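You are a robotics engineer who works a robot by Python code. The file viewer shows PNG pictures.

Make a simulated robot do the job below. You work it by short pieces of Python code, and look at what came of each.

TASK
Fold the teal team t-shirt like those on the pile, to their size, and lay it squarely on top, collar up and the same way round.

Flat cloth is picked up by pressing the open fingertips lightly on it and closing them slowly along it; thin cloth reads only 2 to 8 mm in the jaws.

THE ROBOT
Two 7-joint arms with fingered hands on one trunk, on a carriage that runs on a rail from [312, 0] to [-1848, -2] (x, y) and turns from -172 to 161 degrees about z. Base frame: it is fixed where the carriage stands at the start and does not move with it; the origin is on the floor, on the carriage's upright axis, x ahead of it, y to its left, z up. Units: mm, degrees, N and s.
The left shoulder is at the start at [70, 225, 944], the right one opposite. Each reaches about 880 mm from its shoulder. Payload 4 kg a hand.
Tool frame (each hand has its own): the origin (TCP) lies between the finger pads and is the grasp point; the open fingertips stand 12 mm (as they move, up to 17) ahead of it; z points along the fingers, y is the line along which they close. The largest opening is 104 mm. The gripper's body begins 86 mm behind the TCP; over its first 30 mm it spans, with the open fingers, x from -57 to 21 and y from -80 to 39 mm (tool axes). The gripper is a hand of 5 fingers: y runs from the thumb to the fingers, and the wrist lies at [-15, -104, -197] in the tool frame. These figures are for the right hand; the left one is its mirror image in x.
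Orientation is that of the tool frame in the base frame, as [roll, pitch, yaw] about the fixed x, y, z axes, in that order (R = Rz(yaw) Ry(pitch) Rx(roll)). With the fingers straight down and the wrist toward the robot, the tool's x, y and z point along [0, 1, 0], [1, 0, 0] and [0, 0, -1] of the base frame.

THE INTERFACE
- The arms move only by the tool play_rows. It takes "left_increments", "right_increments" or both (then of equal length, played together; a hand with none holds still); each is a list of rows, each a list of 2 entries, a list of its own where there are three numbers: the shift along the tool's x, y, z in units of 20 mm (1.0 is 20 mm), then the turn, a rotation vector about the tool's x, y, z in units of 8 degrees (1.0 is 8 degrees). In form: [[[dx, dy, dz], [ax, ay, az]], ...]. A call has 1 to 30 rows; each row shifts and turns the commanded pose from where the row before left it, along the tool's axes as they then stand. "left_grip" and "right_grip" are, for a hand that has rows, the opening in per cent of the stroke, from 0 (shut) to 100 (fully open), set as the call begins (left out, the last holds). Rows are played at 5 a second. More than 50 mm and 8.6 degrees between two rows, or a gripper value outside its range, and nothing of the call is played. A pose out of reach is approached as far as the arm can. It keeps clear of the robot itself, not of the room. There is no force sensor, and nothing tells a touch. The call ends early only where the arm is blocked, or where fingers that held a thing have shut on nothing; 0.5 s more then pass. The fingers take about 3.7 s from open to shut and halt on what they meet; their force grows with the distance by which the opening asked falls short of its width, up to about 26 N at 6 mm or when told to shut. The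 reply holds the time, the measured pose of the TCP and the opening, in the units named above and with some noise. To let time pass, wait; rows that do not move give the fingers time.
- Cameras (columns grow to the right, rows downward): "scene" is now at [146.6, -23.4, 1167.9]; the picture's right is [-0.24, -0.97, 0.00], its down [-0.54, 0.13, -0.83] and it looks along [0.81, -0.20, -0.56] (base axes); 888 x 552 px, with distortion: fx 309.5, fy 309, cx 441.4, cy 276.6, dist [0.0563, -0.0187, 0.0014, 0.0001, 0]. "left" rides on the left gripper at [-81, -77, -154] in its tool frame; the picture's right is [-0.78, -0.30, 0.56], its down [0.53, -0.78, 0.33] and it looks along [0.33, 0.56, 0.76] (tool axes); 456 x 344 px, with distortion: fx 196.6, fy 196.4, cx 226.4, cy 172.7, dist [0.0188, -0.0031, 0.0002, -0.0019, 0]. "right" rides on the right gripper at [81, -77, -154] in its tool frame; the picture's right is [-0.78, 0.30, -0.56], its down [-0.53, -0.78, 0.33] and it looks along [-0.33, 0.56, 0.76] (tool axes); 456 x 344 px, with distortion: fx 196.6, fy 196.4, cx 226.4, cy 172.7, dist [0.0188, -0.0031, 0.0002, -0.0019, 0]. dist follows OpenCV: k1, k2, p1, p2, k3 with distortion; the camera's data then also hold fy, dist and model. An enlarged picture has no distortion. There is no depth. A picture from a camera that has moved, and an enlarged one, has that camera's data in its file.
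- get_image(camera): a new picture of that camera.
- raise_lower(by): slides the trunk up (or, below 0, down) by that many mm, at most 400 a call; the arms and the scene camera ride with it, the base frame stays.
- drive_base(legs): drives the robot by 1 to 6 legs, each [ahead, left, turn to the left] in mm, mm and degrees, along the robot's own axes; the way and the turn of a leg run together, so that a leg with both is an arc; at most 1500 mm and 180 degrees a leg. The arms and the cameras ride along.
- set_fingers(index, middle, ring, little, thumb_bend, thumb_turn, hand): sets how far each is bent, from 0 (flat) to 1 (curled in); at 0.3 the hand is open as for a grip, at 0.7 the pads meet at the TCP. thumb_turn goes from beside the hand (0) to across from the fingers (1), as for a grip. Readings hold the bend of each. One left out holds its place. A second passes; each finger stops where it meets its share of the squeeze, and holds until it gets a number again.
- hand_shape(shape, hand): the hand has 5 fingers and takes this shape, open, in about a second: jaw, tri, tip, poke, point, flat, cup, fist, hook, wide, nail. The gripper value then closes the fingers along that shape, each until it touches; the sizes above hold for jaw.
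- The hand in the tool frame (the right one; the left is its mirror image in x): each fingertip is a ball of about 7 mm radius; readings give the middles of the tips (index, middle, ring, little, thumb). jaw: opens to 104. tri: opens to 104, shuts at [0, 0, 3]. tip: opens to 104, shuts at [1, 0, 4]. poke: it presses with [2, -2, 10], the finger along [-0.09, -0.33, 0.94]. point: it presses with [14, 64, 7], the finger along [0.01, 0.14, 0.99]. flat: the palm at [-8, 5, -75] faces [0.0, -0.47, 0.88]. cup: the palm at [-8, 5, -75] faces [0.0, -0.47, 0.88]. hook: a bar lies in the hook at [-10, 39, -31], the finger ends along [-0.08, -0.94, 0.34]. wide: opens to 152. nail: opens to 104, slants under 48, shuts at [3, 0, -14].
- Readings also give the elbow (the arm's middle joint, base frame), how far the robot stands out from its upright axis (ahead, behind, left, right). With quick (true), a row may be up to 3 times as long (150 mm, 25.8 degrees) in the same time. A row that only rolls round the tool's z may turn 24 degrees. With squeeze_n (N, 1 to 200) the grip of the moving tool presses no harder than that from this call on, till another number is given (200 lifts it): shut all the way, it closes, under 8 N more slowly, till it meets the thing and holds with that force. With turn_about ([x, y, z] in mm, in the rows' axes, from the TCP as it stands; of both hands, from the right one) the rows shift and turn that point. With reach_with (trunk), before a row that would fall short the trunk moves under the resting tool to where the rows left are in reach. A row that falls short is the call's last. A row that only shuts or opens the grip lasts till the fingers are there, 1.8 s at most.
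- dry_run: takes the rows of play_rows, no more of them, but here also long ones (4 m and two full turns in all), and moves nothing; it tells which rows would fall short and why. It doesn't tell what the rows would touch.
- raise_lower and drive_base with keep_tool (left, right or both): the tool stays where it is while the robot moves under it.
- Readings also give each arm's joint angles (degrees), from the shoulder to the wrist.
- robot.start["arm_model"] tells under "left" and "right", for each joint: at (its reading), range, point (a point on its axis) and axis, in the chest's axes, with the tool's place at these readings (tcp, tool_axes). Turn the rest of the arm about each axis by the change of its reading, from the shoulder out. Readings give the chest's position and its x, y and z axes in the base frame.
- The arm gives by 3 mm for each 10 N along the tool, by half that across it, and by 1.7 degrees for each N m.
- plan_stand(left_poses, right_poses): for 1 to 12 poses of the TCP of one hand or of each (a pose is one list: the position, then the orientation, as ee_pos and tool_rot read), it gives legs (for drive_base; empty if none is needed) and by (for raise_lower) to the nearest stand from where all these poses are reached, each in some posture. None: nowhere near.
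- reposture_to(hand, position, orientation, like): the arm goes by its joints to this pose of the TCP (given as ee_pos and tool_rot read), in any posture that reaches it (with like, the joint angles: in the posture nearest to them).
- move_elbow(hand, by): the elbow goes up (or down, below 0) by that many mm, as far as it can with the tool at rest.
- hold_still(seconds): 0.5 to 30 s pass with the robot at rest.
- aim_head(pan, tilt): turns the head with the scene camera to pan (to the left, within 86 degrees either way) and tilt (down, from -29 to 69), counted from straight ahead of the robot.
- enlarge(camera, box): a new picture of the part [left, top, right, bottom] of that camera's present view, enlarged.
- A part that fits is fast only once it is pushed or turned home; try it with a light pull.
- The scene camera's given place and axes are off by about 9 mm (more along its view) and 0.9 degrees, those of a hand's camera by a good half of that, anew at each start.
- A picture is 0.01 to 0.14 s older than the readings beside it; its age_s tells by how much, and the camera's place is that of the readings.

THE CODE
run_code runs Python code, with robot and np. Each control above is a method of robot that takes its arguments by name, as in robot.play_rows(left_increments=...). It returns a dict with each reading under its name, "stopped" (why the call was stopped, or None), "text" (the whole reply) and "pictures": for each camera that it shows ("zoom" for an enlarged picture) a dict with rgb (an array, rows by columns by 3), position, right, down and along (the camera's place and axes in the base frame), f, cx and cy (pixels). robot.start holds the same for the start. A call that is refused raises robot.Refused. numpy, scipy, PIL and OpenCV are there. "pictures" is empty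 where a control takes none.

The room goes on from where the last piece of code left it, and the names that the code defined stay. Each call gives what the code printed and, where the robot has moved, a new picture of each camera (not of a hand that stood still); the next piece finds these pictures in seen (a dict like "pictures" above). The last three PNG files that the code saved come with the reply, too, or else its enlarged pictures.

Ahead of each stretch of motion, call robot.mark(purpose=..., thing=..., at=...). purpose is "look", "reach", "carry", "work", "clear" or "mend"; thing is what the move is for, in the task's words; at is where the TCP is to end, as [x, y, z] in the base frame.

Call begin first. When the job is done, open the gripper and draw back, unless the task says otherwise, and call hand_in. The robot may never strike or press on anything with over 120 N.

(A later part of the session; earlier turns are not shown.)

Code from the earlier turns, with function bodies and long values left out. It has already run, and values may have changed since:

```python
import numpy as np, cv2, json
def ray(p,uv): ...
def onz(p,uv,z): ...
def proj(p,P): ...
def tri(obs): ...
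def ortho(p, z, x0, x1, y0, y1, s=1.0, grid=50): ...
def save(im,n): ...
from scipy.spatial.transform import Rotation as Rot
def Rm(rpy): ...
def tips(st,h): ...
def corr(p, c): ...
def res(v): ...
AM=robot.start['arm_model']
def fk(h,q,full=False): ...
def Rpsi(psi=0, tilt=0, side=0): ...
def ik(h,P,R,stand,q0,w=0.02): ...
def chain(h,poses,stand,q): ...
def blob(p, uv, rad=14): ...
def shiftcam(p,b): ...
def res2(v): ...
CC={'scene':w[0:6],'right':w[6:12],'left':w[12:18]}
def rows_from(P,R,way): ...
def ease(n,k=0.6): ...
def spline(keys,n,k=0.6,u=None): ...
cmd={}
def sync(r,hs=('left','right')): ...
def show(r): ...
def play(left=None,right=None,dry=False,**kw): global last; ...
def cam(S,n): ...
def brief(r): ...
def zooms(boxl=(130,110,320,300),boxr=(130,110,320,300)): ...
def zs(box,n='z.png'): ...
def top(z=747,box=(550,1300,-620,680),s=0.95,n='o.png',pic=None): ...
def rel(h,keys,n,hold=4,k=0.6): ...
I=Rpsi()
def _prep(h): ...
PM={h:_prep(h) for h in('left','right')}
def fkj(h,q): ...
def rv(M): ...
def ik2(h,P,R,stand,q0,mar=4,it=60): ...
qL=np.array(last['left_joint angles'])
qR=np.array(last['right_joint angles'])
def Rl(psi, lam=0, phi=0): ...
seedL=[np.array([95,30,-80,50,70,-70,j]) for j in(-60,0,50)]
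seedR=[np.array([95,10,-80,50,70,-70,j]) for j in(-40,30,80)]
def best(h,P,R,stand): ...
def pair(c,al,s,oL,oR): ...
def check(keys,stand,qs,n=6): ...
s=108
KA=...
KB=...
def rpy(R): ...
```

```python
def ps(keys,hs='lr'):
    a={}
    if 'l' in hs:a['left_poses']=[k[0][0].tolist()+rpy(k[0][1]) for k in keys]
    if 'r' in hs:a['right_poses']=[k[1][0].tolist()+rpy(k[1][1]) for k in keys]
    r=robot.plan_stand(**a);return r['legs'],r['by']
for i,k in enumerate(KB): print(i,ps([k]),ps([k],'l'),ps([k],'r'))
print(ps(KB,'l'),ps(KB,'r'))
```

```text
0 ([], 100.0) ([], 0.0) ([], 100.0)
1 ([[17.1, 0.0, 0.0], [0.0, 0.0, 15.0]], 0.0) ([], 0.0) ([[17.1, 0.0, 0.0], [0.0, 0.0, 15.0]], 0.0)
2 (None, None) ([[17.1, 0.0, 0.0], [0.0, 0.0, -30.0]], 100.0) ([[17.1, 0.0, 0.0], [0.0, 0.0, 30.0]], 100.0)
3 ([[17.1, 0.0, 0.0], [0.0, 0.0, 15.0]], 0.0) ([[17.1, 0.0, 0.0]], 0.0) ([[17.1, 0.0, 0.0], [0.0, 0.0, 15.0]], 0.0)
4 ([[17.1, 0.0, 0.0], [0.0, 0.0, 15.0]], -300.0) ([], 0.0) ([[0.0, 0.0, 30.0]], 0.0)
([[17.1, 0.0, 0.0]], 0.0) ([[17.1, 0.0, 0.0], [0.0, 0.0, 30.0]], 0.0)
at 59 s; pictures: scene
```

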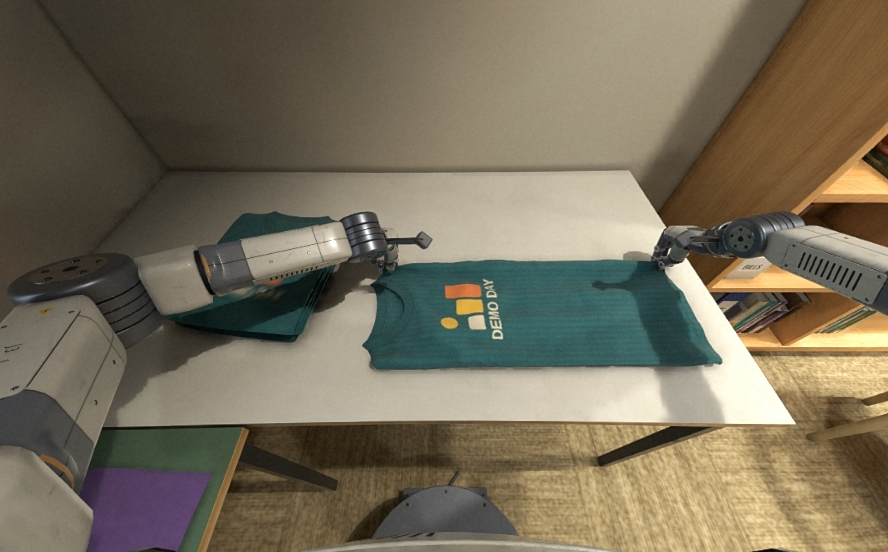

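```python
def remap(key,stand,cur=None):
    if cur is None:
        cp=last['chest position'];ca=last['chest axes'][0];cur=(cp[0],np.degrees(np.arctan2(ca[1],ca[0])),cp[2])
    C=Rot.from_euler('z',cur[1]-stand[1],degrees=True).as_matrix()
    return tuple((C@(P-[stand[0],0,stand[2]])+[cur[0],0,cur[2]],C@R) for P,R in key)
def drykeys(keys,stand,pre=()):
    ks=list(pre)+[remap(k,stand) for k in keys]
    return play([k[0] for k in ks],[k[1] for k in ks],dry=True)
print(last['chest axes'],last['robot x, y, heading'])
print('A');d=drykeys(KA[:4],(310,-12,1142))
up=[((np.array([900,130,1000.]),I),(np.array([900,-400,1000.]),I))]
for hd in (8,11,14):
    print('B',hd);d=drykeys(KB,(310,hd,1142),up)
```

```text
[[1.0, -0.0037, -0.0001], [0.0037, 1.0, 0.0], [0.0001, 0.0, 1.0]] [298.4, -1.2, -0.3]
A
every row is in reach
left fingertips at the last pose, as now bent (base frame): [[708.0, 89.0, 1098.0], [699.0, 105.0, 1094.0], [686.0, 115.0, 1094.0], [675.0, 129.0, 1102.0], [694.0, 87.0, 1094.0]]
right fingertips at the last pose, as now bent (base frame): [[908.0, 130.0, 1092.0], [926.0, 125.0, 1095.0], [941.0, 122.0, 1100.0], [955.0, 121.0, 1115.0], [913.0, 118.0, 1094.0]]
B 8
every row is in reach
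left fingertips at the last pose, as now bent (base frame): [[833.0, 456.0, 811.0], [846.0, 468.0, 812.0], [854.0, 482.0, 818.0], [864.0, 492.0, 831.0], [828.0, 470.0, 810.0]]
right fingertips at the last pose, as now bent (base frame): [[781.0, 260.0, 808.0], [779.0, 242.0, 807.0], [778.0, 225.0, 809.0], [780.0, 210.0, 821.0], [769.0, 254.0, 808.0]]
B 11
every row is in reach
left fingertips at the last pose, as now bent (base frame): [[856.0, 427.0, 811.0], [870.0, 438.0, 812.0], [878.0, 452.0, 818.0], [889.0, 462.0, 831.0], [852.0, 442.0, 810.0]]
right fingertips at the last pose, as now bent (base frame): [[794.0, 234.0, 808.0], [791.0, 216.0, 807.0], [790.0, 200.0, 809.0], [790.0, 184.0, 821.0], [782.0, 228.0, 808.0]]
B 14
every row is in reach
left fingertips at the last pose, as now bent (base frame): [[877.0, 397.0, 811.0], [892.0, 408.0, 812.0], [901.0, 421.0, 818.0], [912.0, 430.0, 831.0], [874.0, 412.0, 810.0]]
right fingertips at the last pose, as now bent (base frame): [[805.0, 208.0, 808.0], [802.0, 190.0, 807.0], [800.0, 173.0, 809.0], [799.0, 158.0, 822.0], [793.0, 202.0, 808.0]]
at 59 s; pictures: scene
```

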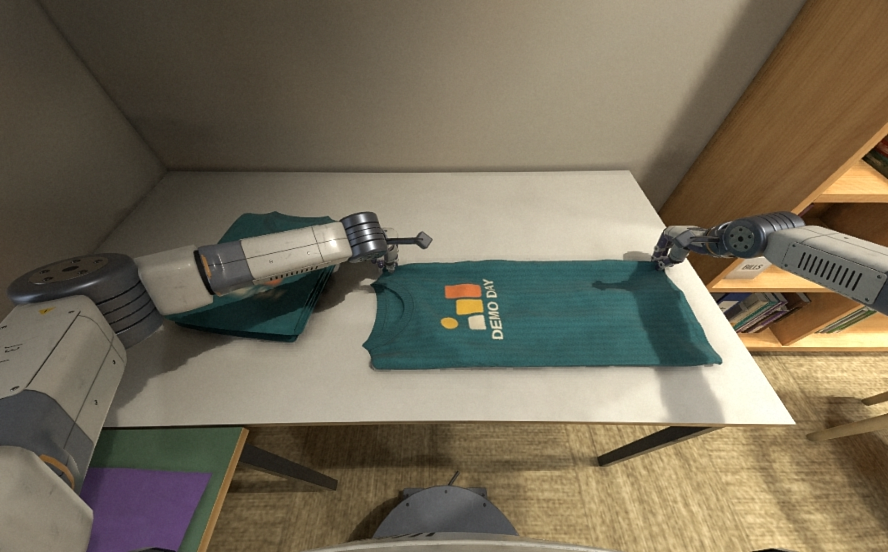

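```python
def dq(keys,stand,pre=()):
    ks=list(pre)+[remap(k,stand) for k in keys]
    r=robot.dry_run(left_increments=rows_from(*cmd['left'],[k[0] for k in ks]),right_increments=rows_from(*cmd['right'],[k[1] for k in ks]))
    return ' | '.join(l for l in r['text'].split('\n') if 'fingertips at' not in l)
print('meet',dq([pair((850,0,900),0,30,(0,0,0),(0,0,0))],(296,0,1142)))
for hd in (-12,-17,-22):
    for pl_,pr_ in ((55,85),(62,80),(70,75),(78,70)):
        K=[pair((808,-175,830),90,s,(20,0,0),(50,0,0)),pair((808,-175,775),90,s,(pl_,0,0),(pr_,0,0)),pair((808,-175,752),90,s,(pl_,0,0),(pr_,0,0)),pair((815,-120,880),90,s,(pl_-15,5,0),(pr_,0,0)),pair((835,-20,1100),86,s,(25,20,-20),(70,15,30))]
        print(hd,pl_,pr_,dq(K,(310,hd,1142))[:230])
```

```text
meet every row is in reach
-12 55 85 every row is in reach
-12 62 80 every row is in reach
-12 70 75 left hand would fall short: row 4 (row 4: joint 6, 7 at its end (1 is at the shoulder); short by 106.0 mm and 12.0 degrees; another posture of the arm reaches the last pose; with reach_with the robot looks for a place from which t
-12 78 70 left hand would fall short: row 2, 3, 4, 5 (row 2: joint 6, 7 at its end (1 is at the shoulder); short by 8.0 mm and 9.0 degrees; another posture of the arm reaches the last pose; with reach_with the robot looks for a place from w
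-17 55 85 every row is in reach
-17 62 80 every row is in reach
-17 70 75 left hand would fall short: row 2, 3, 4, 5 (row 2: joint 6, 7 at its end (1 is at the shoulder); short by 8.0 mm and 7.0 degrees; another posture of the arm reaches the last pose; with reach_with the robot looks for a place from w
-17 78 70 left hand would fall short: row 2, 3, 4, 5 (row 2: joint 6, 7 at its end (1 is at the shoulder); short by 15.0 mm and 16.0 degrees; another posture of the arm reaches the last pose; with reach_with the robot looks for a place from
-22 55 85 right hand would fall short: row 2 (row 2: the arm would meet the other arm; short by 7.0 mm and 4.0 degrees; another posture of the arm reaches the last pose; with reach_with the robot looks for a place from which the rows are in
-22 62 80 left hand would fall short: row 2, 3, 4, 5 (row 2: joint 6, 7 at its end (1 is at the shoulder); short by 6.0 mm and 5.0 degrees; another posture of the arm reaches the last pose; with reach_with the robot looks for a place from w
-22 70 75 left hand would fall short: row 2, 3, 4, 5 (row 2: joint 6, 7 at its end (1 is at the shoulder); short by 15.0 mm and 13.0 degrees; another posture of the arm reaches the last pose; with reach_with the robot looks for a place from
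-22 78 70 left hand would fall short: row 2, 3, 4, 5 (row 2: joint 6, 7 at its end (1 is at the shoulder); short by 20.0 mm and 22.0 degrees; another posture of the arm reaches the last pose; with reach_with the robot looks for a place from
at 59 s; pictures: scene
```

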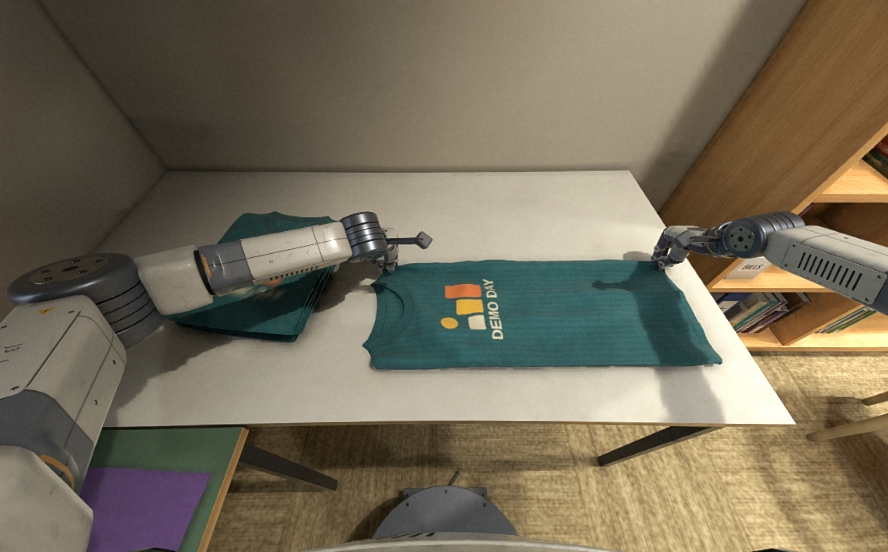

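```python
robot.mark(purpose='clear',thing='teal team t-shirt',at=[925,-480,840])
L=spline([cmd['left'],((926,127,767),I)],4,0)+spline([((926,127,767),I),((930,126,795),I),((925,110,840),Rpsi(4))],6)
R=spline([cmd['right'],((925,-502,767),I)],4,0)+spline([((925,-502,767),I),((929,-501,795),I),((928,-480,840),Rpsi(8))],6)
r=play(L,R,left_grip=42,right_grip=42);show(r)
p=zs((320,190,780,420),'z.png');p=top(z=752,box=(600,1050,-580,240),s=1.4)
```

```text
t 62.1 stopped None
left [924.0, 110.5, 839.4] [179.8, 0.1, 93.9] gap 42.0 dev [-1.   0.5 -0.6] q [ 74.  33. -86.  95.  41. -73.  73.]
   tips [[-5.2, 29.7, 3.7], [11.1, 28.5, 4.1], [28.7, 30.3, 0.0], [43.2, 31.9, -12.6], [0.1, -29.4, 3.3]] z [835.8 835.4 839.5 852.  836. ]
right [927.4, -480.2, 839.7] [179.8, 0.4, 98.1] gap 43.6 dev [-0.6 -0.2 -0.3] q [ 78.  66. -92.  74.  89. -39.  -1.]
   tips [[5.9, 29.3, 4.4], [-11.0, 29.6, 4.1], [-27.9, 30.1, -0.4], [-43.2, 31.6, -11.7], [0.5, -31.0, 2.9]] z [835.4 835.8 840.4 851.8 836.7]
at 62 s; pictures: scene, right, left, z.png, o.png
```

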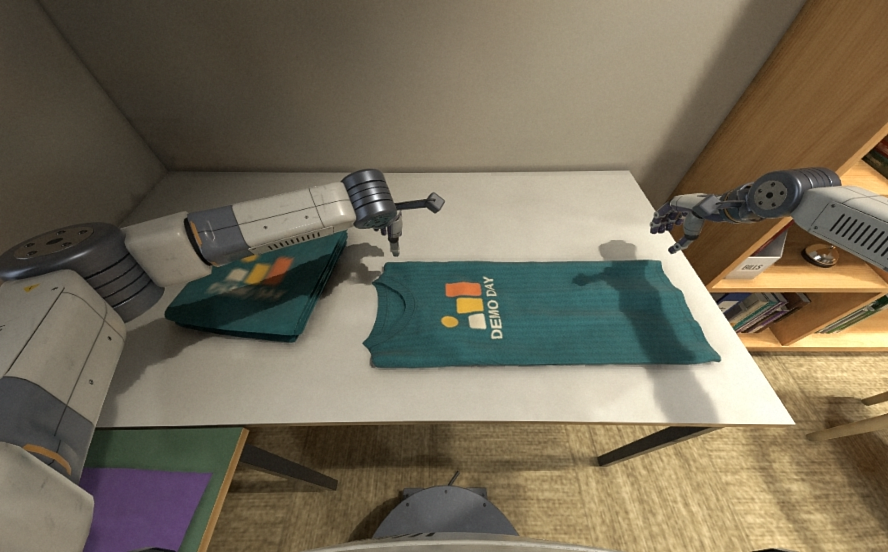

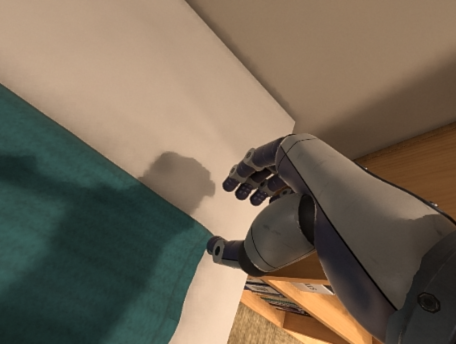

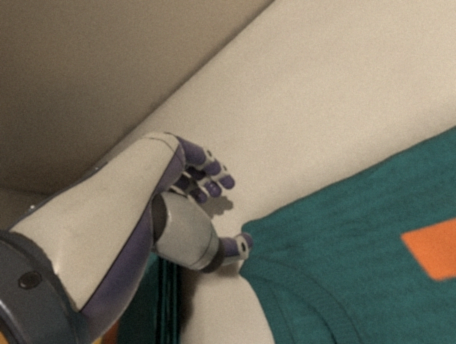

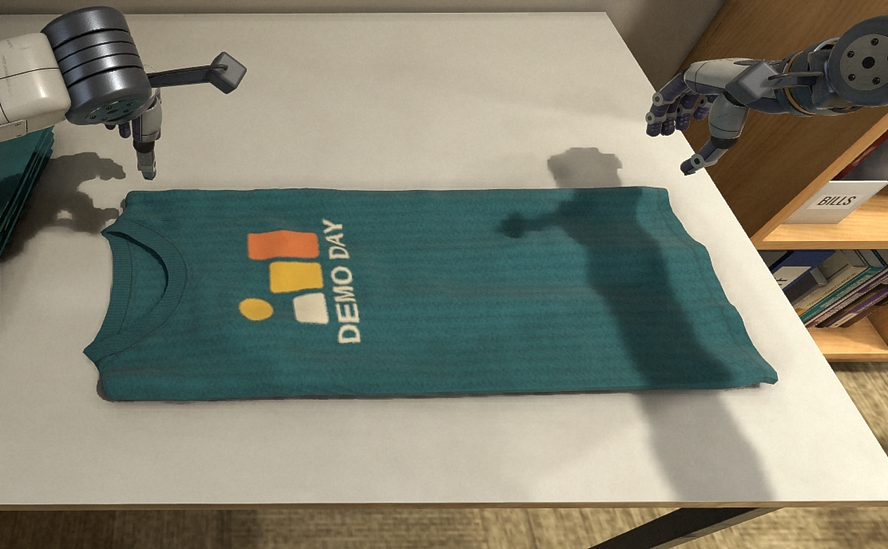

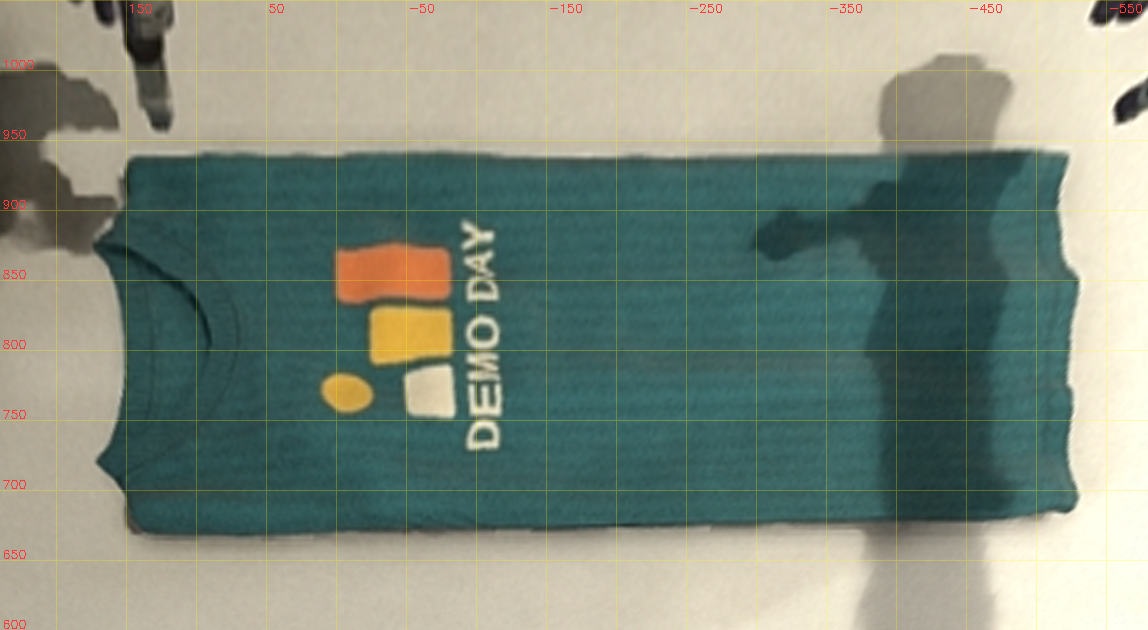

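```python
def balls(h,P,R,el=None):
    m=1 if h=='right' else -1;B=[]
    def cap(a,b,r,n=5):
        for t in np.linspace(0,1,n):B.append((P+R@(np.array(a)*(1-t)+np.array(b)*t)*1.0,r))
    cap((m*84,-82,-162),(m*84,-82,-162),32,1);cap((m*84,-82,-162),(-m*15,-104,-197),16)
    cap((-m*17,0,-75),(-m*15,-104,-197),50);cap((-m*17,15,-20),(-m*17,20,-75),42,3)
    if el is not None:
        w_=P+R@[-m*15,-104,-197]
        for t in np.linspace(0,1,9):B.append((w_*(1-t)+el*t,55))
    return B
def clear(kl,kr,el=None,er=None):
    A=balls('left',*kl,el);B=balls('right',*kr,er)
    return min(np.linalg.norm(a-b)-ra-rb for a,ra in A for b,rb in B)
def check2(Lw,Rw,stand,qs,step=3):
    ql,qr=qs
    for i,(l,r_) in enumerate(zip(Lw,Rw)):
        ql,e1,el=ik2('left',*l,stand,ql,2);qr,e2,er=ik2('right',*r_,stand,qr,2)
        if i%step==0 or i==len(Lw)-1 or max(e1,e2)>1:
            print(i,l[0].round(0),r_[0].round(0),'e %.0f %.0f'%(e1,e2),'clear %.0f'%clear(l,r_,el,er),ql.round(0),qr.round(0))
    return ql,qr
def path(keys,n,k=0.6,u=None):
    if u is None:
        c=np.array([(a[0]+b[0])/2 for a,b in keys]);d=np.maximum(np.linalg.norm(np.diff([a[0] for a,b in keys],axis=0),axis=1),np.linalg.norm(np.diff([b[0] for a,b in keys],axis=0),axis=1))
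        u=np.r_[0,np.cumsum(d+1e-3)]
    return spline([a for a,b in keys],n,k,u),spline([b for a,b in keys],n,k,u)
s=105
qs=(np.array(last['left_joint angles']),np.array(last['right_joint angles']))
A_=(310,-13,1142)
K=[pair((809,-150,850),90,s+10,(15,0,0),(50,0,0)),pair((809,-177,780),90,s,(55,0,0),(85,0,0)),pair((809,-177,752),90,s,(57,0,0),(85,0,0)),
   pair((815,-130,860),90,s,(42,5,0),(82,0,0)),pair((850,-10,1090),88,s,(22,20,-20),(75,10,30)),pair((900,50,1165),72,s,(10,30,-10),(62,20,30))]
qs=check2(*path(K,24,0),A_,qs,2)
K2=[K[-1],pair((1000,230,1172),25,s,(-15,40,0),(30,30,25)),pair((1091,385,1150),-7.3,s,(-30,48,10),(12,40,20)),pair((930,406,965),-7.3,s,(-32,25,10),(12,25,40)),pair((765,427,815),-7.3,s,(-35,5,0),(15,5,40))]
qs=check2(*path(K2,24,0),(310,11,1142),qs,2)
```

```text
0 [ 699. -164.  827.] [ 919. -164.  827.] e 0 0 clear 27 [  80.   -5. -102.  100.   58. -112.  146.] [ 77.  23. -89.  69. 103. -51. -38.]
2 [ 704. -177.  779.] [ 914. -177.  779.] e 0 0 clear 2 [  75.  -12. -104.   81.   66. -113.  163.] [ 72.  16. -84.  49. 113. -66. -75.]
4 [ 704. -174.  760.] [ 914. -174.  760.] e 0 0 clear 6 [  73.  -12. -106.   81.   64. -111.  164.] [ 70.  14. -85.  47. 112. -64. -76.]
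6 [ 707. -151.  812.] [ 917. -151.  812.] e 0 0 clear 8 [  81.   -8. -106.   94.   68. -113.  164.] [ 75.  15. -85.  54. 112. -65. -68.]
8 [ 711. -126.  868.] [ 921. -126.  868.] e 0 0 clear 18 [  91.   -3. -106.  105.   72. -113.  163.] [ 80.  15. -85.  58. 112. -65. -60.]
10 [ 715. -105.  915.] [ 925. -103.  915.] e 0 0 clear 32 [  99.    0. -104.  114.   74. -113.  163.] [ 84.  14. -84.  61. 112. -65. -54.]
12 [720. -82. 963.] [930. -78. 963.] e 0 0 clear 46 [ 106.    5. -102.  121.   76. -113.  161.] [ 88.  12. -83.  62. 112. -64. -49.]
14 [ 727.  -59. 1009.] [ 937.  -54. 1009.] e 0 0 clear 61 [ 112.   11.  -99.  127.   77. -113.  157.] [ 92.  10. -82.  60. 112. -65. -46.]
16 [ 735.  -34. 1052.] [ 945.  -32. 1052.] e 0 0 clear 77 [ 117.   18.  -96.  132.   77. -113.  150.] [ 95.   6. -80.  57. 112. -65. -43.]
18 [ 745.   -6. 1091.] [ 955.  -13. 1091.] e 0 0 clear 87 [ 122.   27.  -94.  136.   76. -111.  142.] [ 98.   3. -79.  53. 112. -65. -42.]
20 [ 762.   26. 1123.] [9.690e+02 1.000e+00 1.123e+03] e 0 0 clear 85 [ 126.   35.  -93.  139.   71. -110.  130.] [101.   2. -79.  52. 111. -61. -37.]
22 [ 787.   63. 1152.] [ 989.   13. 1152.] e 0 0 clear 89 [ 129.   46.  -94.  141.   65. -105.  116.] [103.  -0. -79.  49. 109. -57. -33.]
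23 [ 800.   82. 1165.] [1000.   18. 1165.] e 0 0 clear 93 [ 130.   52.  -95.  142.   61. -102.  109.] [104.  -2. -79.  47. 109. -55. -32.]
0 [ 820.  119. 1168.] [1006.   29. 1168.] e 0 0 clear 99 [122.  32. -94. 125.  51. -80.  99.] [109.  38. -88.  81.  95. -49.  -3.]
2 [ 861.  190. 1171.] [1019.   59. 1171.] e 0 0 clear 110 [120.  44. -98. 122.  46. -65.  83.] [111.  34. -92.  82.  84. -44.  16.]
4 [ 907.  258. 1172.] [1032.   94. 1172.] e 0 0 clear 103 [ 118.   51. -101.  113.   45.  -48.   67.] [111.  29. -95.  81.  70. -44.  36.]
6 [ 954.  323. 1172.] [1044.  134. 1172.] e 0 0 clear 99 [ 117.   53. -106.  100.   52.  -30.   48.] [111.  21. -97.  77.  58. -47.  54.]
8 [1019.  396. 1169.] [1059.  191. 1169.] e 0 0 clear 85 [ 121.   47. -120.   79.   86.  -11.   10.] [109.  11. -97.  67.  48. -49.  66.]
10 [1084.  463. 1160.] [1073.  255. 1160.] e 0 0 clear 77 [ 99.  39. -88.  49. 121. -25. -55.] [105.  -3. -98.  52.  41. -50.  75.]
12 [1102.  492. 1144.] [1076.  284. 1144.] e 0 0 clear 77 [ 95.  32. -78.  31. 127. -35. -76.] [103. -11. -98.  42.  38. -50.  80.]
14 [1061.  500. 1092.] [1035.  292. 1092.] e 0 0 clear 80 [ 94.  41. -84.  45. 123. -35. -65.] [101.  -8. -98.  54.  38. -56.  86.]
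16 [ 993.  506. 1017.] [ 966.  297. 1017.] e 0 0 clear 84 [ 91.  53. -90.  63. 120. -33. -56.] [  97.   -5. -100.   69.   35.  -64.   96.]
18 [930. 512. 951.] [903. 304. 951.] e 0 0 clear 86 [ 88.  61. -93.  73. 119. -33. -54.] [  92.   -5. -101.   77.   35.  -69.  102.]
20 [871. 519. 895.] [844. 311. 895.] e 0 0 clear 81 [ 84.  67. -95.  78. 121. -36. -55.] [  88.   -9. -103.   78.   38.  -73.  102.]
22 [810. 527. 841.] [783. 319. 841.] e 0 0 clear 75 [ 80.  71. -97.  81. 123. -38. -58.] [  84.  -14. -105.   77.   41.  -77.  102.]
23 [778. 531. 815.] [752. 323. 815.] e 0 0 clear 72 [ 78.  73. -98.  82. 125. -40. -60.] [  81.  -17. -106.   76.   42.  -78.  102.]
at 62 s; pictures: none, as the robot has not moved
```

```python
qs0=(np.array(last['left_joint angles']),np.array(last['right_joint angles']))
for hd in (-7,-10,-13):
  for zc in (1142,1200):
    o=[]
    for pl_,pr_ in ((45,60),(45,75),(45,88),(55,60),(55,75),(55,88)):
        ql,qr=qs0
        for k in (pair((809,-150,850),90,s+10,(15,0,0),(40,0,0)),pair((809,-177,752),90,s,(pl_,0,0),(pr_,0,0))):
            ql,e1,el=ik2('left',*k[0],(310,hd,zc),ql,2);qr,e2,er=ik2('right',*k[1],(310,hd,zc),qr,2)
        o.append((pl_,pr_,round(e1+e2),round(clear(k[0],k[1],el,er))))
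    print(hd,zc,o)
```

```text
-7 1142 [(45, 60, 0, 19), (45, 75, 0, 21), (45, 88, 0, 21), (55, 60, 0, 8), (55, 75, 0, 13), (55, 88, 0, 15)]
-7 1200 [(45, 60, 0, 24), (45, 75, 0, 27), (45, 88, 0, 30), (55, 60, 0, 13), (55, 75, 0, 20), (55, 88, 0, 22)]
-10 1142 [(45, 60, 0, 14), (45, 75, 0, 16), (45, 88, 0, 14), (55, 60, 0, 4), (55, 75, 0, 8), (55, 88, 0, 10)]
-10 1200 [(45, 60, 0, 20), (45, 75, 0, 22), (45, 88, 0, 26), (55, 60, 0, 9), (55, 75, 0, 15), (55, 88, 0, 19)]
-13 1142 [(45, 60, 0, 9), (45, 75, 0, 10), (45, 88, 0, 9), (55, 60, 0, 0), (55, 75, 0, 3), (55, 88, 0, 5)]
-13 1200 [(45, 60, 0, 16), (45, 75, 0, 18), (45, 88, 0, 20), (55, 60, 0, 5), (55, 75, 0, 11), (55, 88, 0, 9)]
at 62 s; pictures: none, as the robot has not moved
```

```python
for stand in ((296,0,1142),(310,-7,1200),(310,-9,1200)):
    for pl_,pr_ in ((35,85),(45,85),(52,85),(58,85)):
        K=[pair((809,-150,850),90,s+10,(15,0,0),(50,0,0)),pair((809,-177,780),90,s,(pl_,0,0),(pr_,0,0)),pair((809,-177,750),90,s,(pl_,0,0),(pr_,0,0)),pair((815,-130,860),90,s,(pl_-15,5,0),(pr_,0,0)),pair((850,-20,1090),88,s,(18,20,-20),(70,15,30))]
        print(stand,pl_,pr_,dq(K,stand)[:150])
```

```text
(296, 0, 1142) 35 85 left hand would fall short: row 2, 3 (row 2: the arm would meet the robot's body; short by 4.0 mm and 1.0 degrees; another posture of the arm reaches 
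(296, 0, 1142) 45 85 left hand would fall short: row 2, 3 (row 2: the arm would meet the robot's body; short by 16.0 mm and 6.0 degrees; another posture of the arm reaches
(296, 0, 1142) 52 85 left hand would fall short: row 2, 3, 4 (row 2: the arm would meet the robot's body; short by 23.0 mm and 11.0 degrees; another posture of the arm rea
(296, 0, 1142) 58 85 left hand would fall short: row 2, 3, 4 (row 2: the arm would meet the robot's body; short by 27.0 mm and 16.0 degrees; another posture of the arm rea
(310, -7, 1200) 35 85 every row is in reach
(310, -7, 1200) 45 85 every row is in reach
(310, -7, 1200) 52 85 left hand would fall short: row 3 (row 3: the arm would meet the robot's body; short by 9.0 mm and 0.0 degrees; another posture of the arm reaches the
(310, -7, 1200) 58 85 left hand would fall short: row 3 (row 3: the arm would meet the robot's body; short by 31.0 mm and 0.0 degrees; another posture of the arm reaches th
(310, -9, 1200) 35 85 every row is in reach
(310, -9, 1200) 45 85 every row is in reach
(310, -9, 1200) 52 85 every row is in reach
(310, -9, 1200) 58 85 every row is in reach
at 62 s; pictures: scene
```

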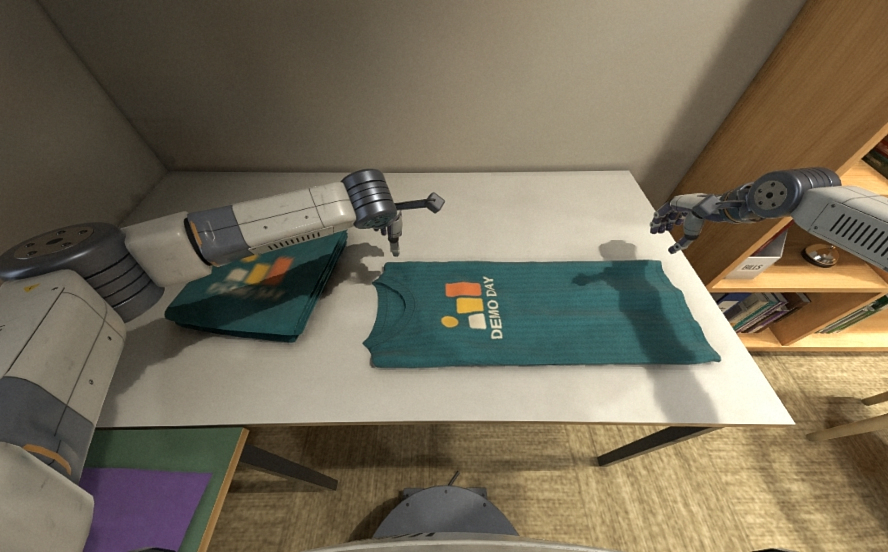

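```python
robot.mark(purpose='reach',thing='teal team t-shirt',at=[914,-177,785])
r=robot.drive_base(legs=[[13,0,-10]]);print(r['stopped'],r['robot x, y, heading'])
r=robot.raise_lower(by=50);last=r;sync(r);show(r);print(r['chest position'],r['chest axes'],r['robot x, y, heading'])
def curstand(r=None):
    r=r or last;return (r['chest position'][0],np.degrees(np.arctan2(r['chest axes'][0][1],r['chest axes'][0][0])),r['chest position'][2])
def curq(): return (np.array(last['left_joint angles']),np.array(last['right_joint angles']))
K=[(cmd['left'],cmd['right']),((np.array([745,-135,850.]),Rpsi(25)),(np.array([915,-255,850.]),Rpsi(58))),pair((809,-177,788),90,s,(52,0,0),(85,0,0))]
L,R=path(K,18,0.7)
print(curstand());q_=check2(L,R,curstand(),curq(),3);d=play(L,R,dry=True)
```

```text
None [305.6, 4.3, -10.3]
t 64.6 stopped None
left [945.9, -1.8, 888.7] [179.8, 0.1, 83.7] gap 42.0 dev [0. 0. 0.] q [ 74.  33. -86.  95.  41. -73.  73.]
   tips [[-5.2, 29.7, 3.7], [11.1, 28.5, 4.1], [28.7, 30.3, 0.0], [43.2, 31.9, -12.6], [0.1, -29.4, 3.3]] z [885.1 884.7 888.8 901.3 885.3]
right [845.1, -584.0, 888.5] [179.8, 0.4, 88.0] gap 43.6 dev [0. 0. 0.] q [ 78.  66. -92.  74.  89. -39.  -1.]
   tips [[5.9, 29.3, 4.4], [-11.0, 29.6, 4.1], [-27.9, 30.1, -0.4], [-43.2, 31.6, -11.7], [0.5, -31.0, 2.9]] z [884.2 884.6 889.2 900.6 885.5]
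[307.9, 0.3, 1192.2] [[0.9837, -0.1797, -0.0003], [0.1797, 0.9837, 0.0001], [0.0003, -0.0001, 1.0]] [305.7, 4.3, -10.4]
(307.9, np.float64(-10.352507100296139), 1192.2)
0 [939.  -6. 889.] [ 849. -573.  888.] e 0 0 clear 350 [ 74.  33. -86.  96.  40. -74.  75.] [ 78.  66. -92.  75.  89. -39.  -2.]
3 [898. -27. 887.] [ 869. -510.  887.] e 0 0 clear 269 [ 73.  29. -87. 101.  37. -84.  85.] [ 78.  62. -92.  77.  91. -40.  -7.]
6 [843. -61. 880.] [ 892. -423.  880.] e 0 0 clear 162 [ 70.  22. -88. 105.  35. -97.  99.] [ 77.  54. -91.  77.  96. -42. -18.]
9 [ 788. -100.  867.] [ 910. -331.  867.] e 0 0 clear 70 [  67.   12.  -88.  104.   33. -109.  112.] [ 76.  44. -89.  74. 102. -46. -33.]
12 [ 743. -137.  849.] [ 915. -251.  849.] e 0 0 clear 35 [  69.    1.  -95.   98.   41. -113.  130.] [ 73.  34. -87.  68. 106. -51. -47.]
15 [ 713. -166.  807.] [ 915. -196.  807.] e 0 0 clear 22 [  68.  -10. -102.   83.   52. -113.  150.] [ 70.  23. -85.  54. 112. -59. -70.]
17 [ 704. -177.  788.] [ 914. -177.  788.] e 0 0 clear 13 [  66.  -14. -102.   76.   53. -113.  155.] [ 68.  17. -84.  47. 113. -63. -79.]
every row is in reach
left fingertips at the last pose, as now bent (base frame): [[727.0, -158.0, 785.0], [714.0, -147.0, 785.0], [701.0, -136.0, 789.0], [690.0, -126.0, 801.0], [686.0, -201.0, 786.0]]
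right fingertips at the last pose, as now bent (base frame): [[912.0, -147.0, 785.0], [928.0, -149.0, 785.0], [945.0, -149.0, 789.0], [961.0, -148.0, 801.0], [912.0, -206.0, 786.0]]
at 65 s; pictures: scene, right, left
```

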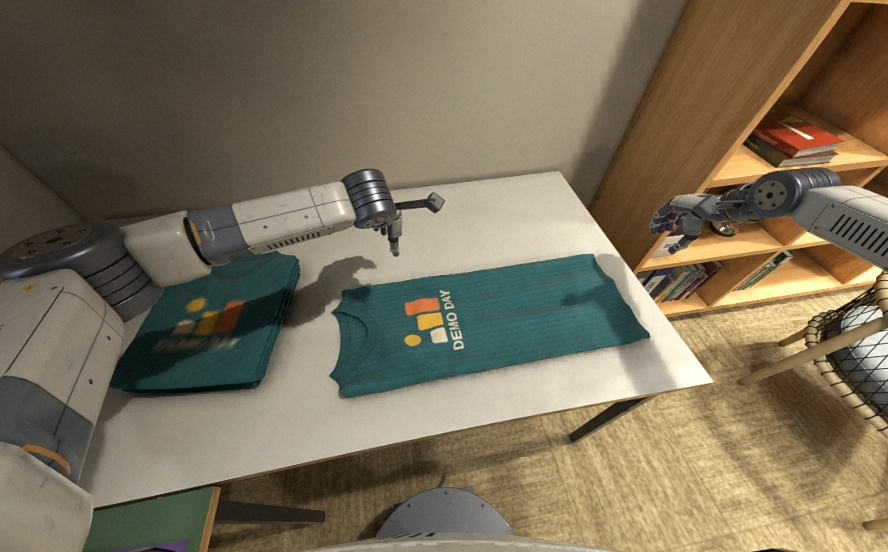

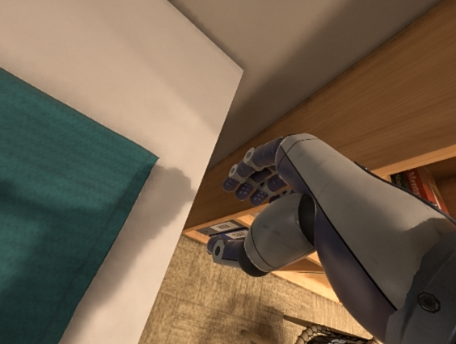

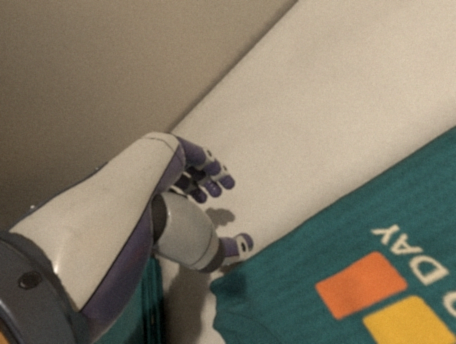

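```python
p=top(z=752,box=(600,1150,-580,640),s=1.0,n='o0.png')
print(max(np.linalg.norm(x[1]) for x in rows_from(*cmd['right'],R))*8,max(np.linalg.norm(x[1]) for x in rows_from(*cmd['left'],L))*8)
r=play(L,R);show(r);print(r['left_elbow'],r['right_elbow'],'clear',clear(cmd['left'],cmd['right'],np.array(r['left_elbow']),np.array(r['right_elbow'])))
def handtop(z,box,s=2,grid=20,n='o.png'):
    out=[]
    for h in('left','right'):
        pc=corr(robot.get_image(camera=h)['pictures'][h],CC[h]);im=ortho(pc,z,*box,s=s,grid=grid)
        for hh in('left','right'):
            for P in tips(last,hh)[[0,1,2,4]]: cv2.circle(im,(int((box[3]-P[1])*s),int((box[1]-P[0])*s)),int(7*s),(255,0,255),1)
        out.append(im)
    save(np.hstack(out),n)
handtop(752,(630,990,-320,-20))
```

```text
7.166226917053635 7.166226917053649
t 69.4 stopped None
left [705.0, -177.0, 788.9] [179.8, -0.1, 141.8] gap 42.0 dev [1.  0.  0.9] q [  63.  -14.  -99.   76.   49. -115.  153.]
   tips [[-5.2, 29.7, 3.7], [11.1, 28.5, 4.1], [28.7, 30.3, 0.0], [43.2, 31.9, -12.6], [0.1, -29.4, 3.3]] z [785.3 784.9 789.1 801.7 785.5]
right [915.3, -176.9, 788.7] [-179.9, -0.1, 174.8] gap 43.6 dev [1.3 0.1 0.7] q [ 68.  17. -84.  46. 112. -64. -78.]
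   tips [[5.9, 29.3, 4.4], [-11.0, 29.6, 4.1], [-27.9, 30.1, -0.4], [-43.2, 31.6, -11.7], [0.5, -31.0, 2.9]] z [784.3 784.5 789.  800.3 785.9]
[684.0, 60.0, 1042.0] [624.0, -368.0, 1071.0] clear 12.055953890711137
at 69 s; pictures: scene, right, left, o0.png, o.png
```

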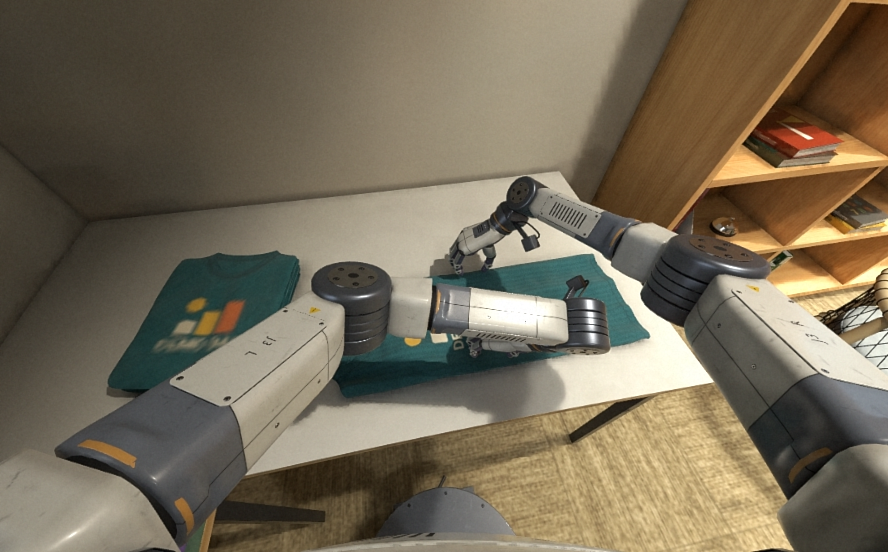

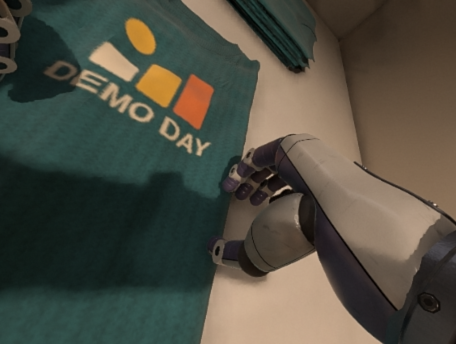

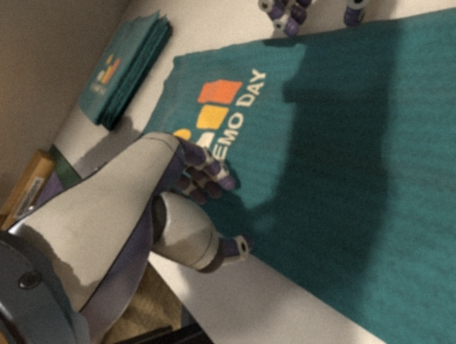

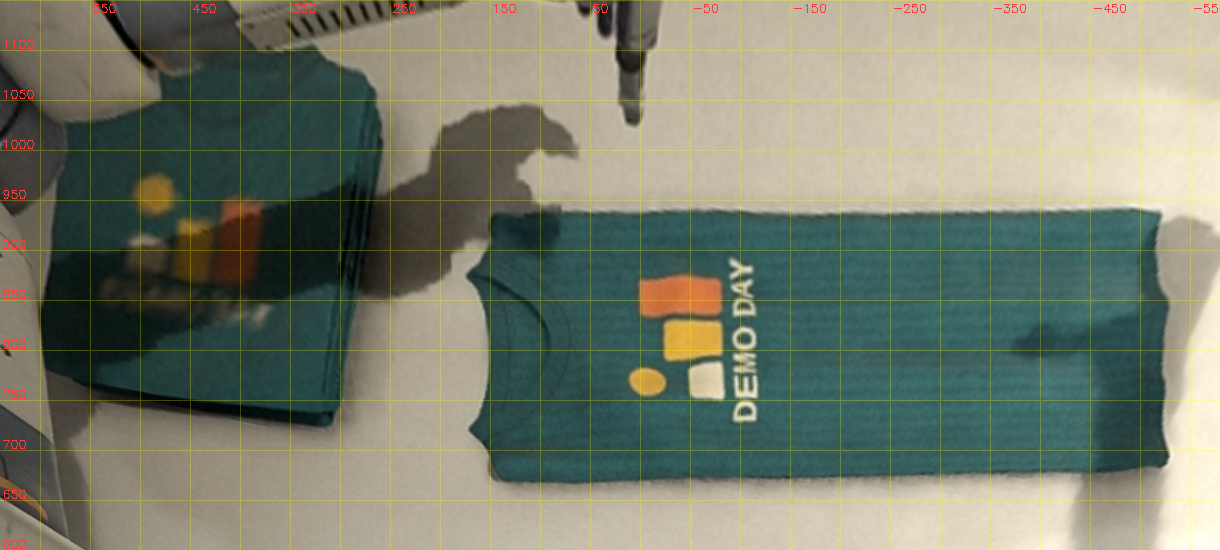

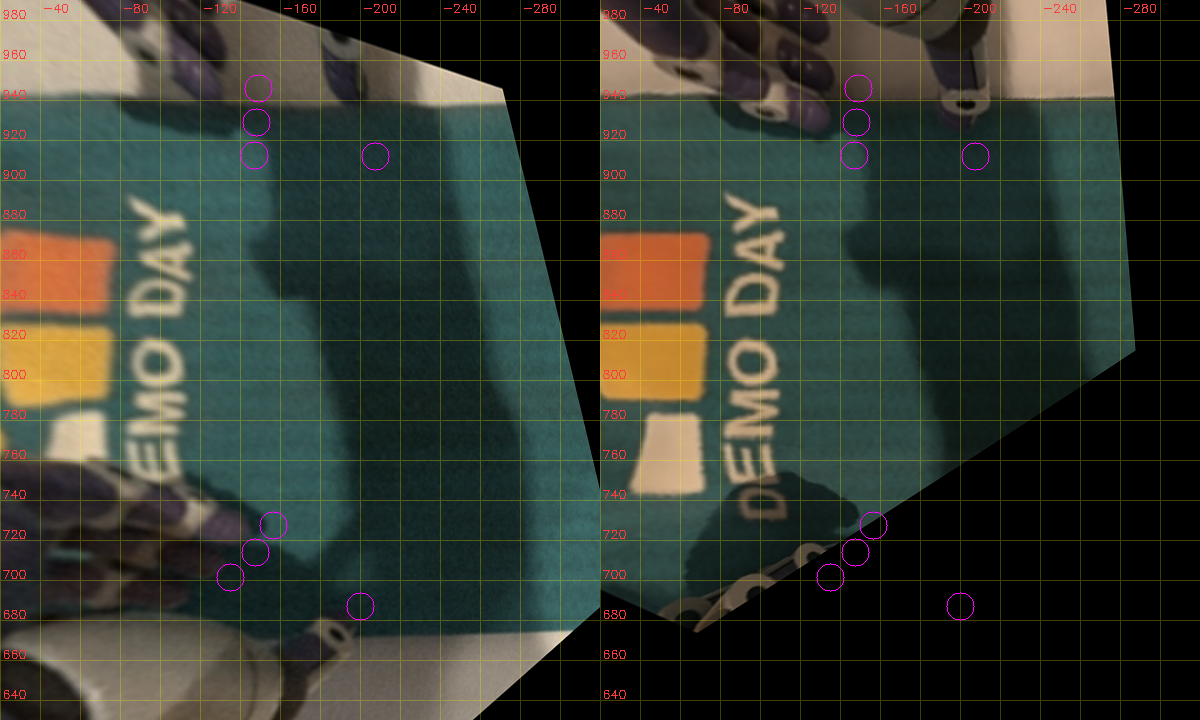

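```python
robot.mark(purpose='reach',thing='teal team t-shirt',at=[913,-177,752])
PL=(np.array([703,-176,752.]),Rpsi(52,1.2));PR=(np.array([912,-176,752.]),Rpsi(85,1.2))
L=spline([cmd['left'],PL],6,0.9);R=spline([cmd['right'],PR],6,0.9)
d=play(L,R,dry=True)
if 'every row' in d['text']:
    r=play(L,R);brief(r);show(r);print(r['left_elbow'],r['right_elbow'],'clear',clear(cmd['left'],cmd['right'],np.array(r['left_elbow']),np.array(r['right_elbow'])))
```

```text
every row is in reach
left fingertips at the last pose, as now bent (base frame): [[726.0, -157.0, 749.0], [713.0, -146.0, 749.0], [700.0, -135.0, 753.0], [689.0, -125.0, 765.0], [685.0, -199.0, 749.0]]
right fingertips at the last pose, as now bent (base frame): [[909.0, -146.0, 749.0], [926.0, -148.0, 749.0], [943.0, -148.0, 753.0], [958.0, -148.0, 765.0], [910.0, -206.0, 749.0]]
l cmd z 752.0 dev [ 1.2 -0.4  3.1] rot [178.7, -0.1, 141.8] gap 44.4 tips [[29.7, 3.7], [28.5, 4.1], [-29.6, 1.8]] None
r cmd z 752.0 dev [ 1.4 -0.1  3.7] rot [179.1, 0.2, 174.8] gap 44.0 tips [[29.3, 4.4], [29.6, 4.1], [-31.0, 2.9]] None
t 71.0 stopped None
left [704.2, -176.4, 755.1] [178.7, -0.1, 141.8] gap 44.4 dev [ 1.2 -0.4  3.1] q [  56.  -14.  -98.   70.   40. -114.  149.]
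   tips [[-5.2, 29.7, 3.7], [11.1, 28.5, 4.1], [28.7, 30.3, 0.0], [43.2, 31.9, -12.6], [0.4, -29.6, 1.8]] z [752.1 751.7 755.8 768.5 752.6]
right [913.4, -176.1, 755.7] [179.1, 0.2, 174.8] gap 44.0 dev [ 1.4 -0.1  3.7] q [ 65.  14. -83.  40. 113. -63. -84.]
   tips [[5.9, 29.3, 4.4], [-11.0, 29.6, 4.1], [-27.9, 30.1, -0.4], [-43.2, 31.6, -11.7], [0.5, -31.0, 2.9]] z [751.7 752.1 756.7 768.  752.3]
[662.0, 60.0, 1010.0] [623.0, -352.0, 1054.0] clear 18.81960559438366
at 71 s; pictures: scene, right, left
```

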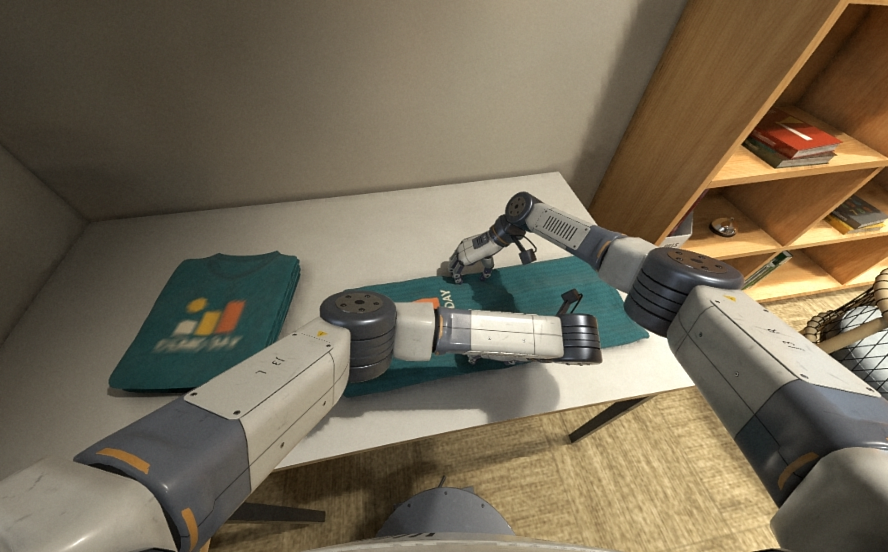

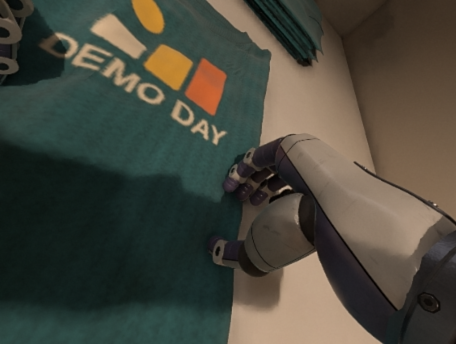

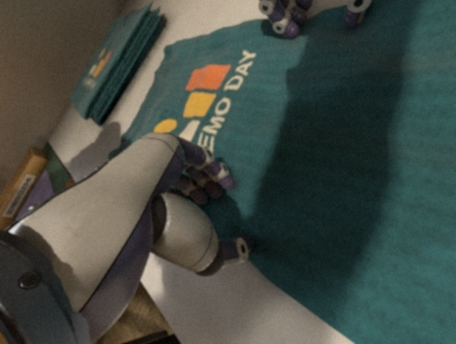

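```python
robot.mark(purpose='work',thing='teal team t-shirt',at=[912,-176,752])
L=spline([cmd['left'],(PL[0]+[11,0,0],PL[1])],8,0)+[(PL[0]+[11,0,0],PL[1])]*2
r=play(L,[cmd['right']]*10,left_grip=0,right_grip=0);brief(r);zooms()
pp=zs((90,230,320,410),'z.png');save(ortho(pp,788,680,1140,210,620,s=2,grid=20),'o.png')
```

```text
l cmd z 752.0 dev [ 0.6 -0.4  3.6] rot [178.7, -0.1, 141.8] gap 0.0 tips [[2.0, 3.9], [1.4, 5.0], [-11.4, 3.1]] None
r cmd z 752.0 dev [1.4 0.3 3.9] rot [179.1, 0.2, 174.8] gap 0.0 tips [[2.7, 3.9], [3.4, 3.5], [-14.3, 3.3]] None
at 74 s; pictures: scene, right, left, h.png, z.png, o.png
```

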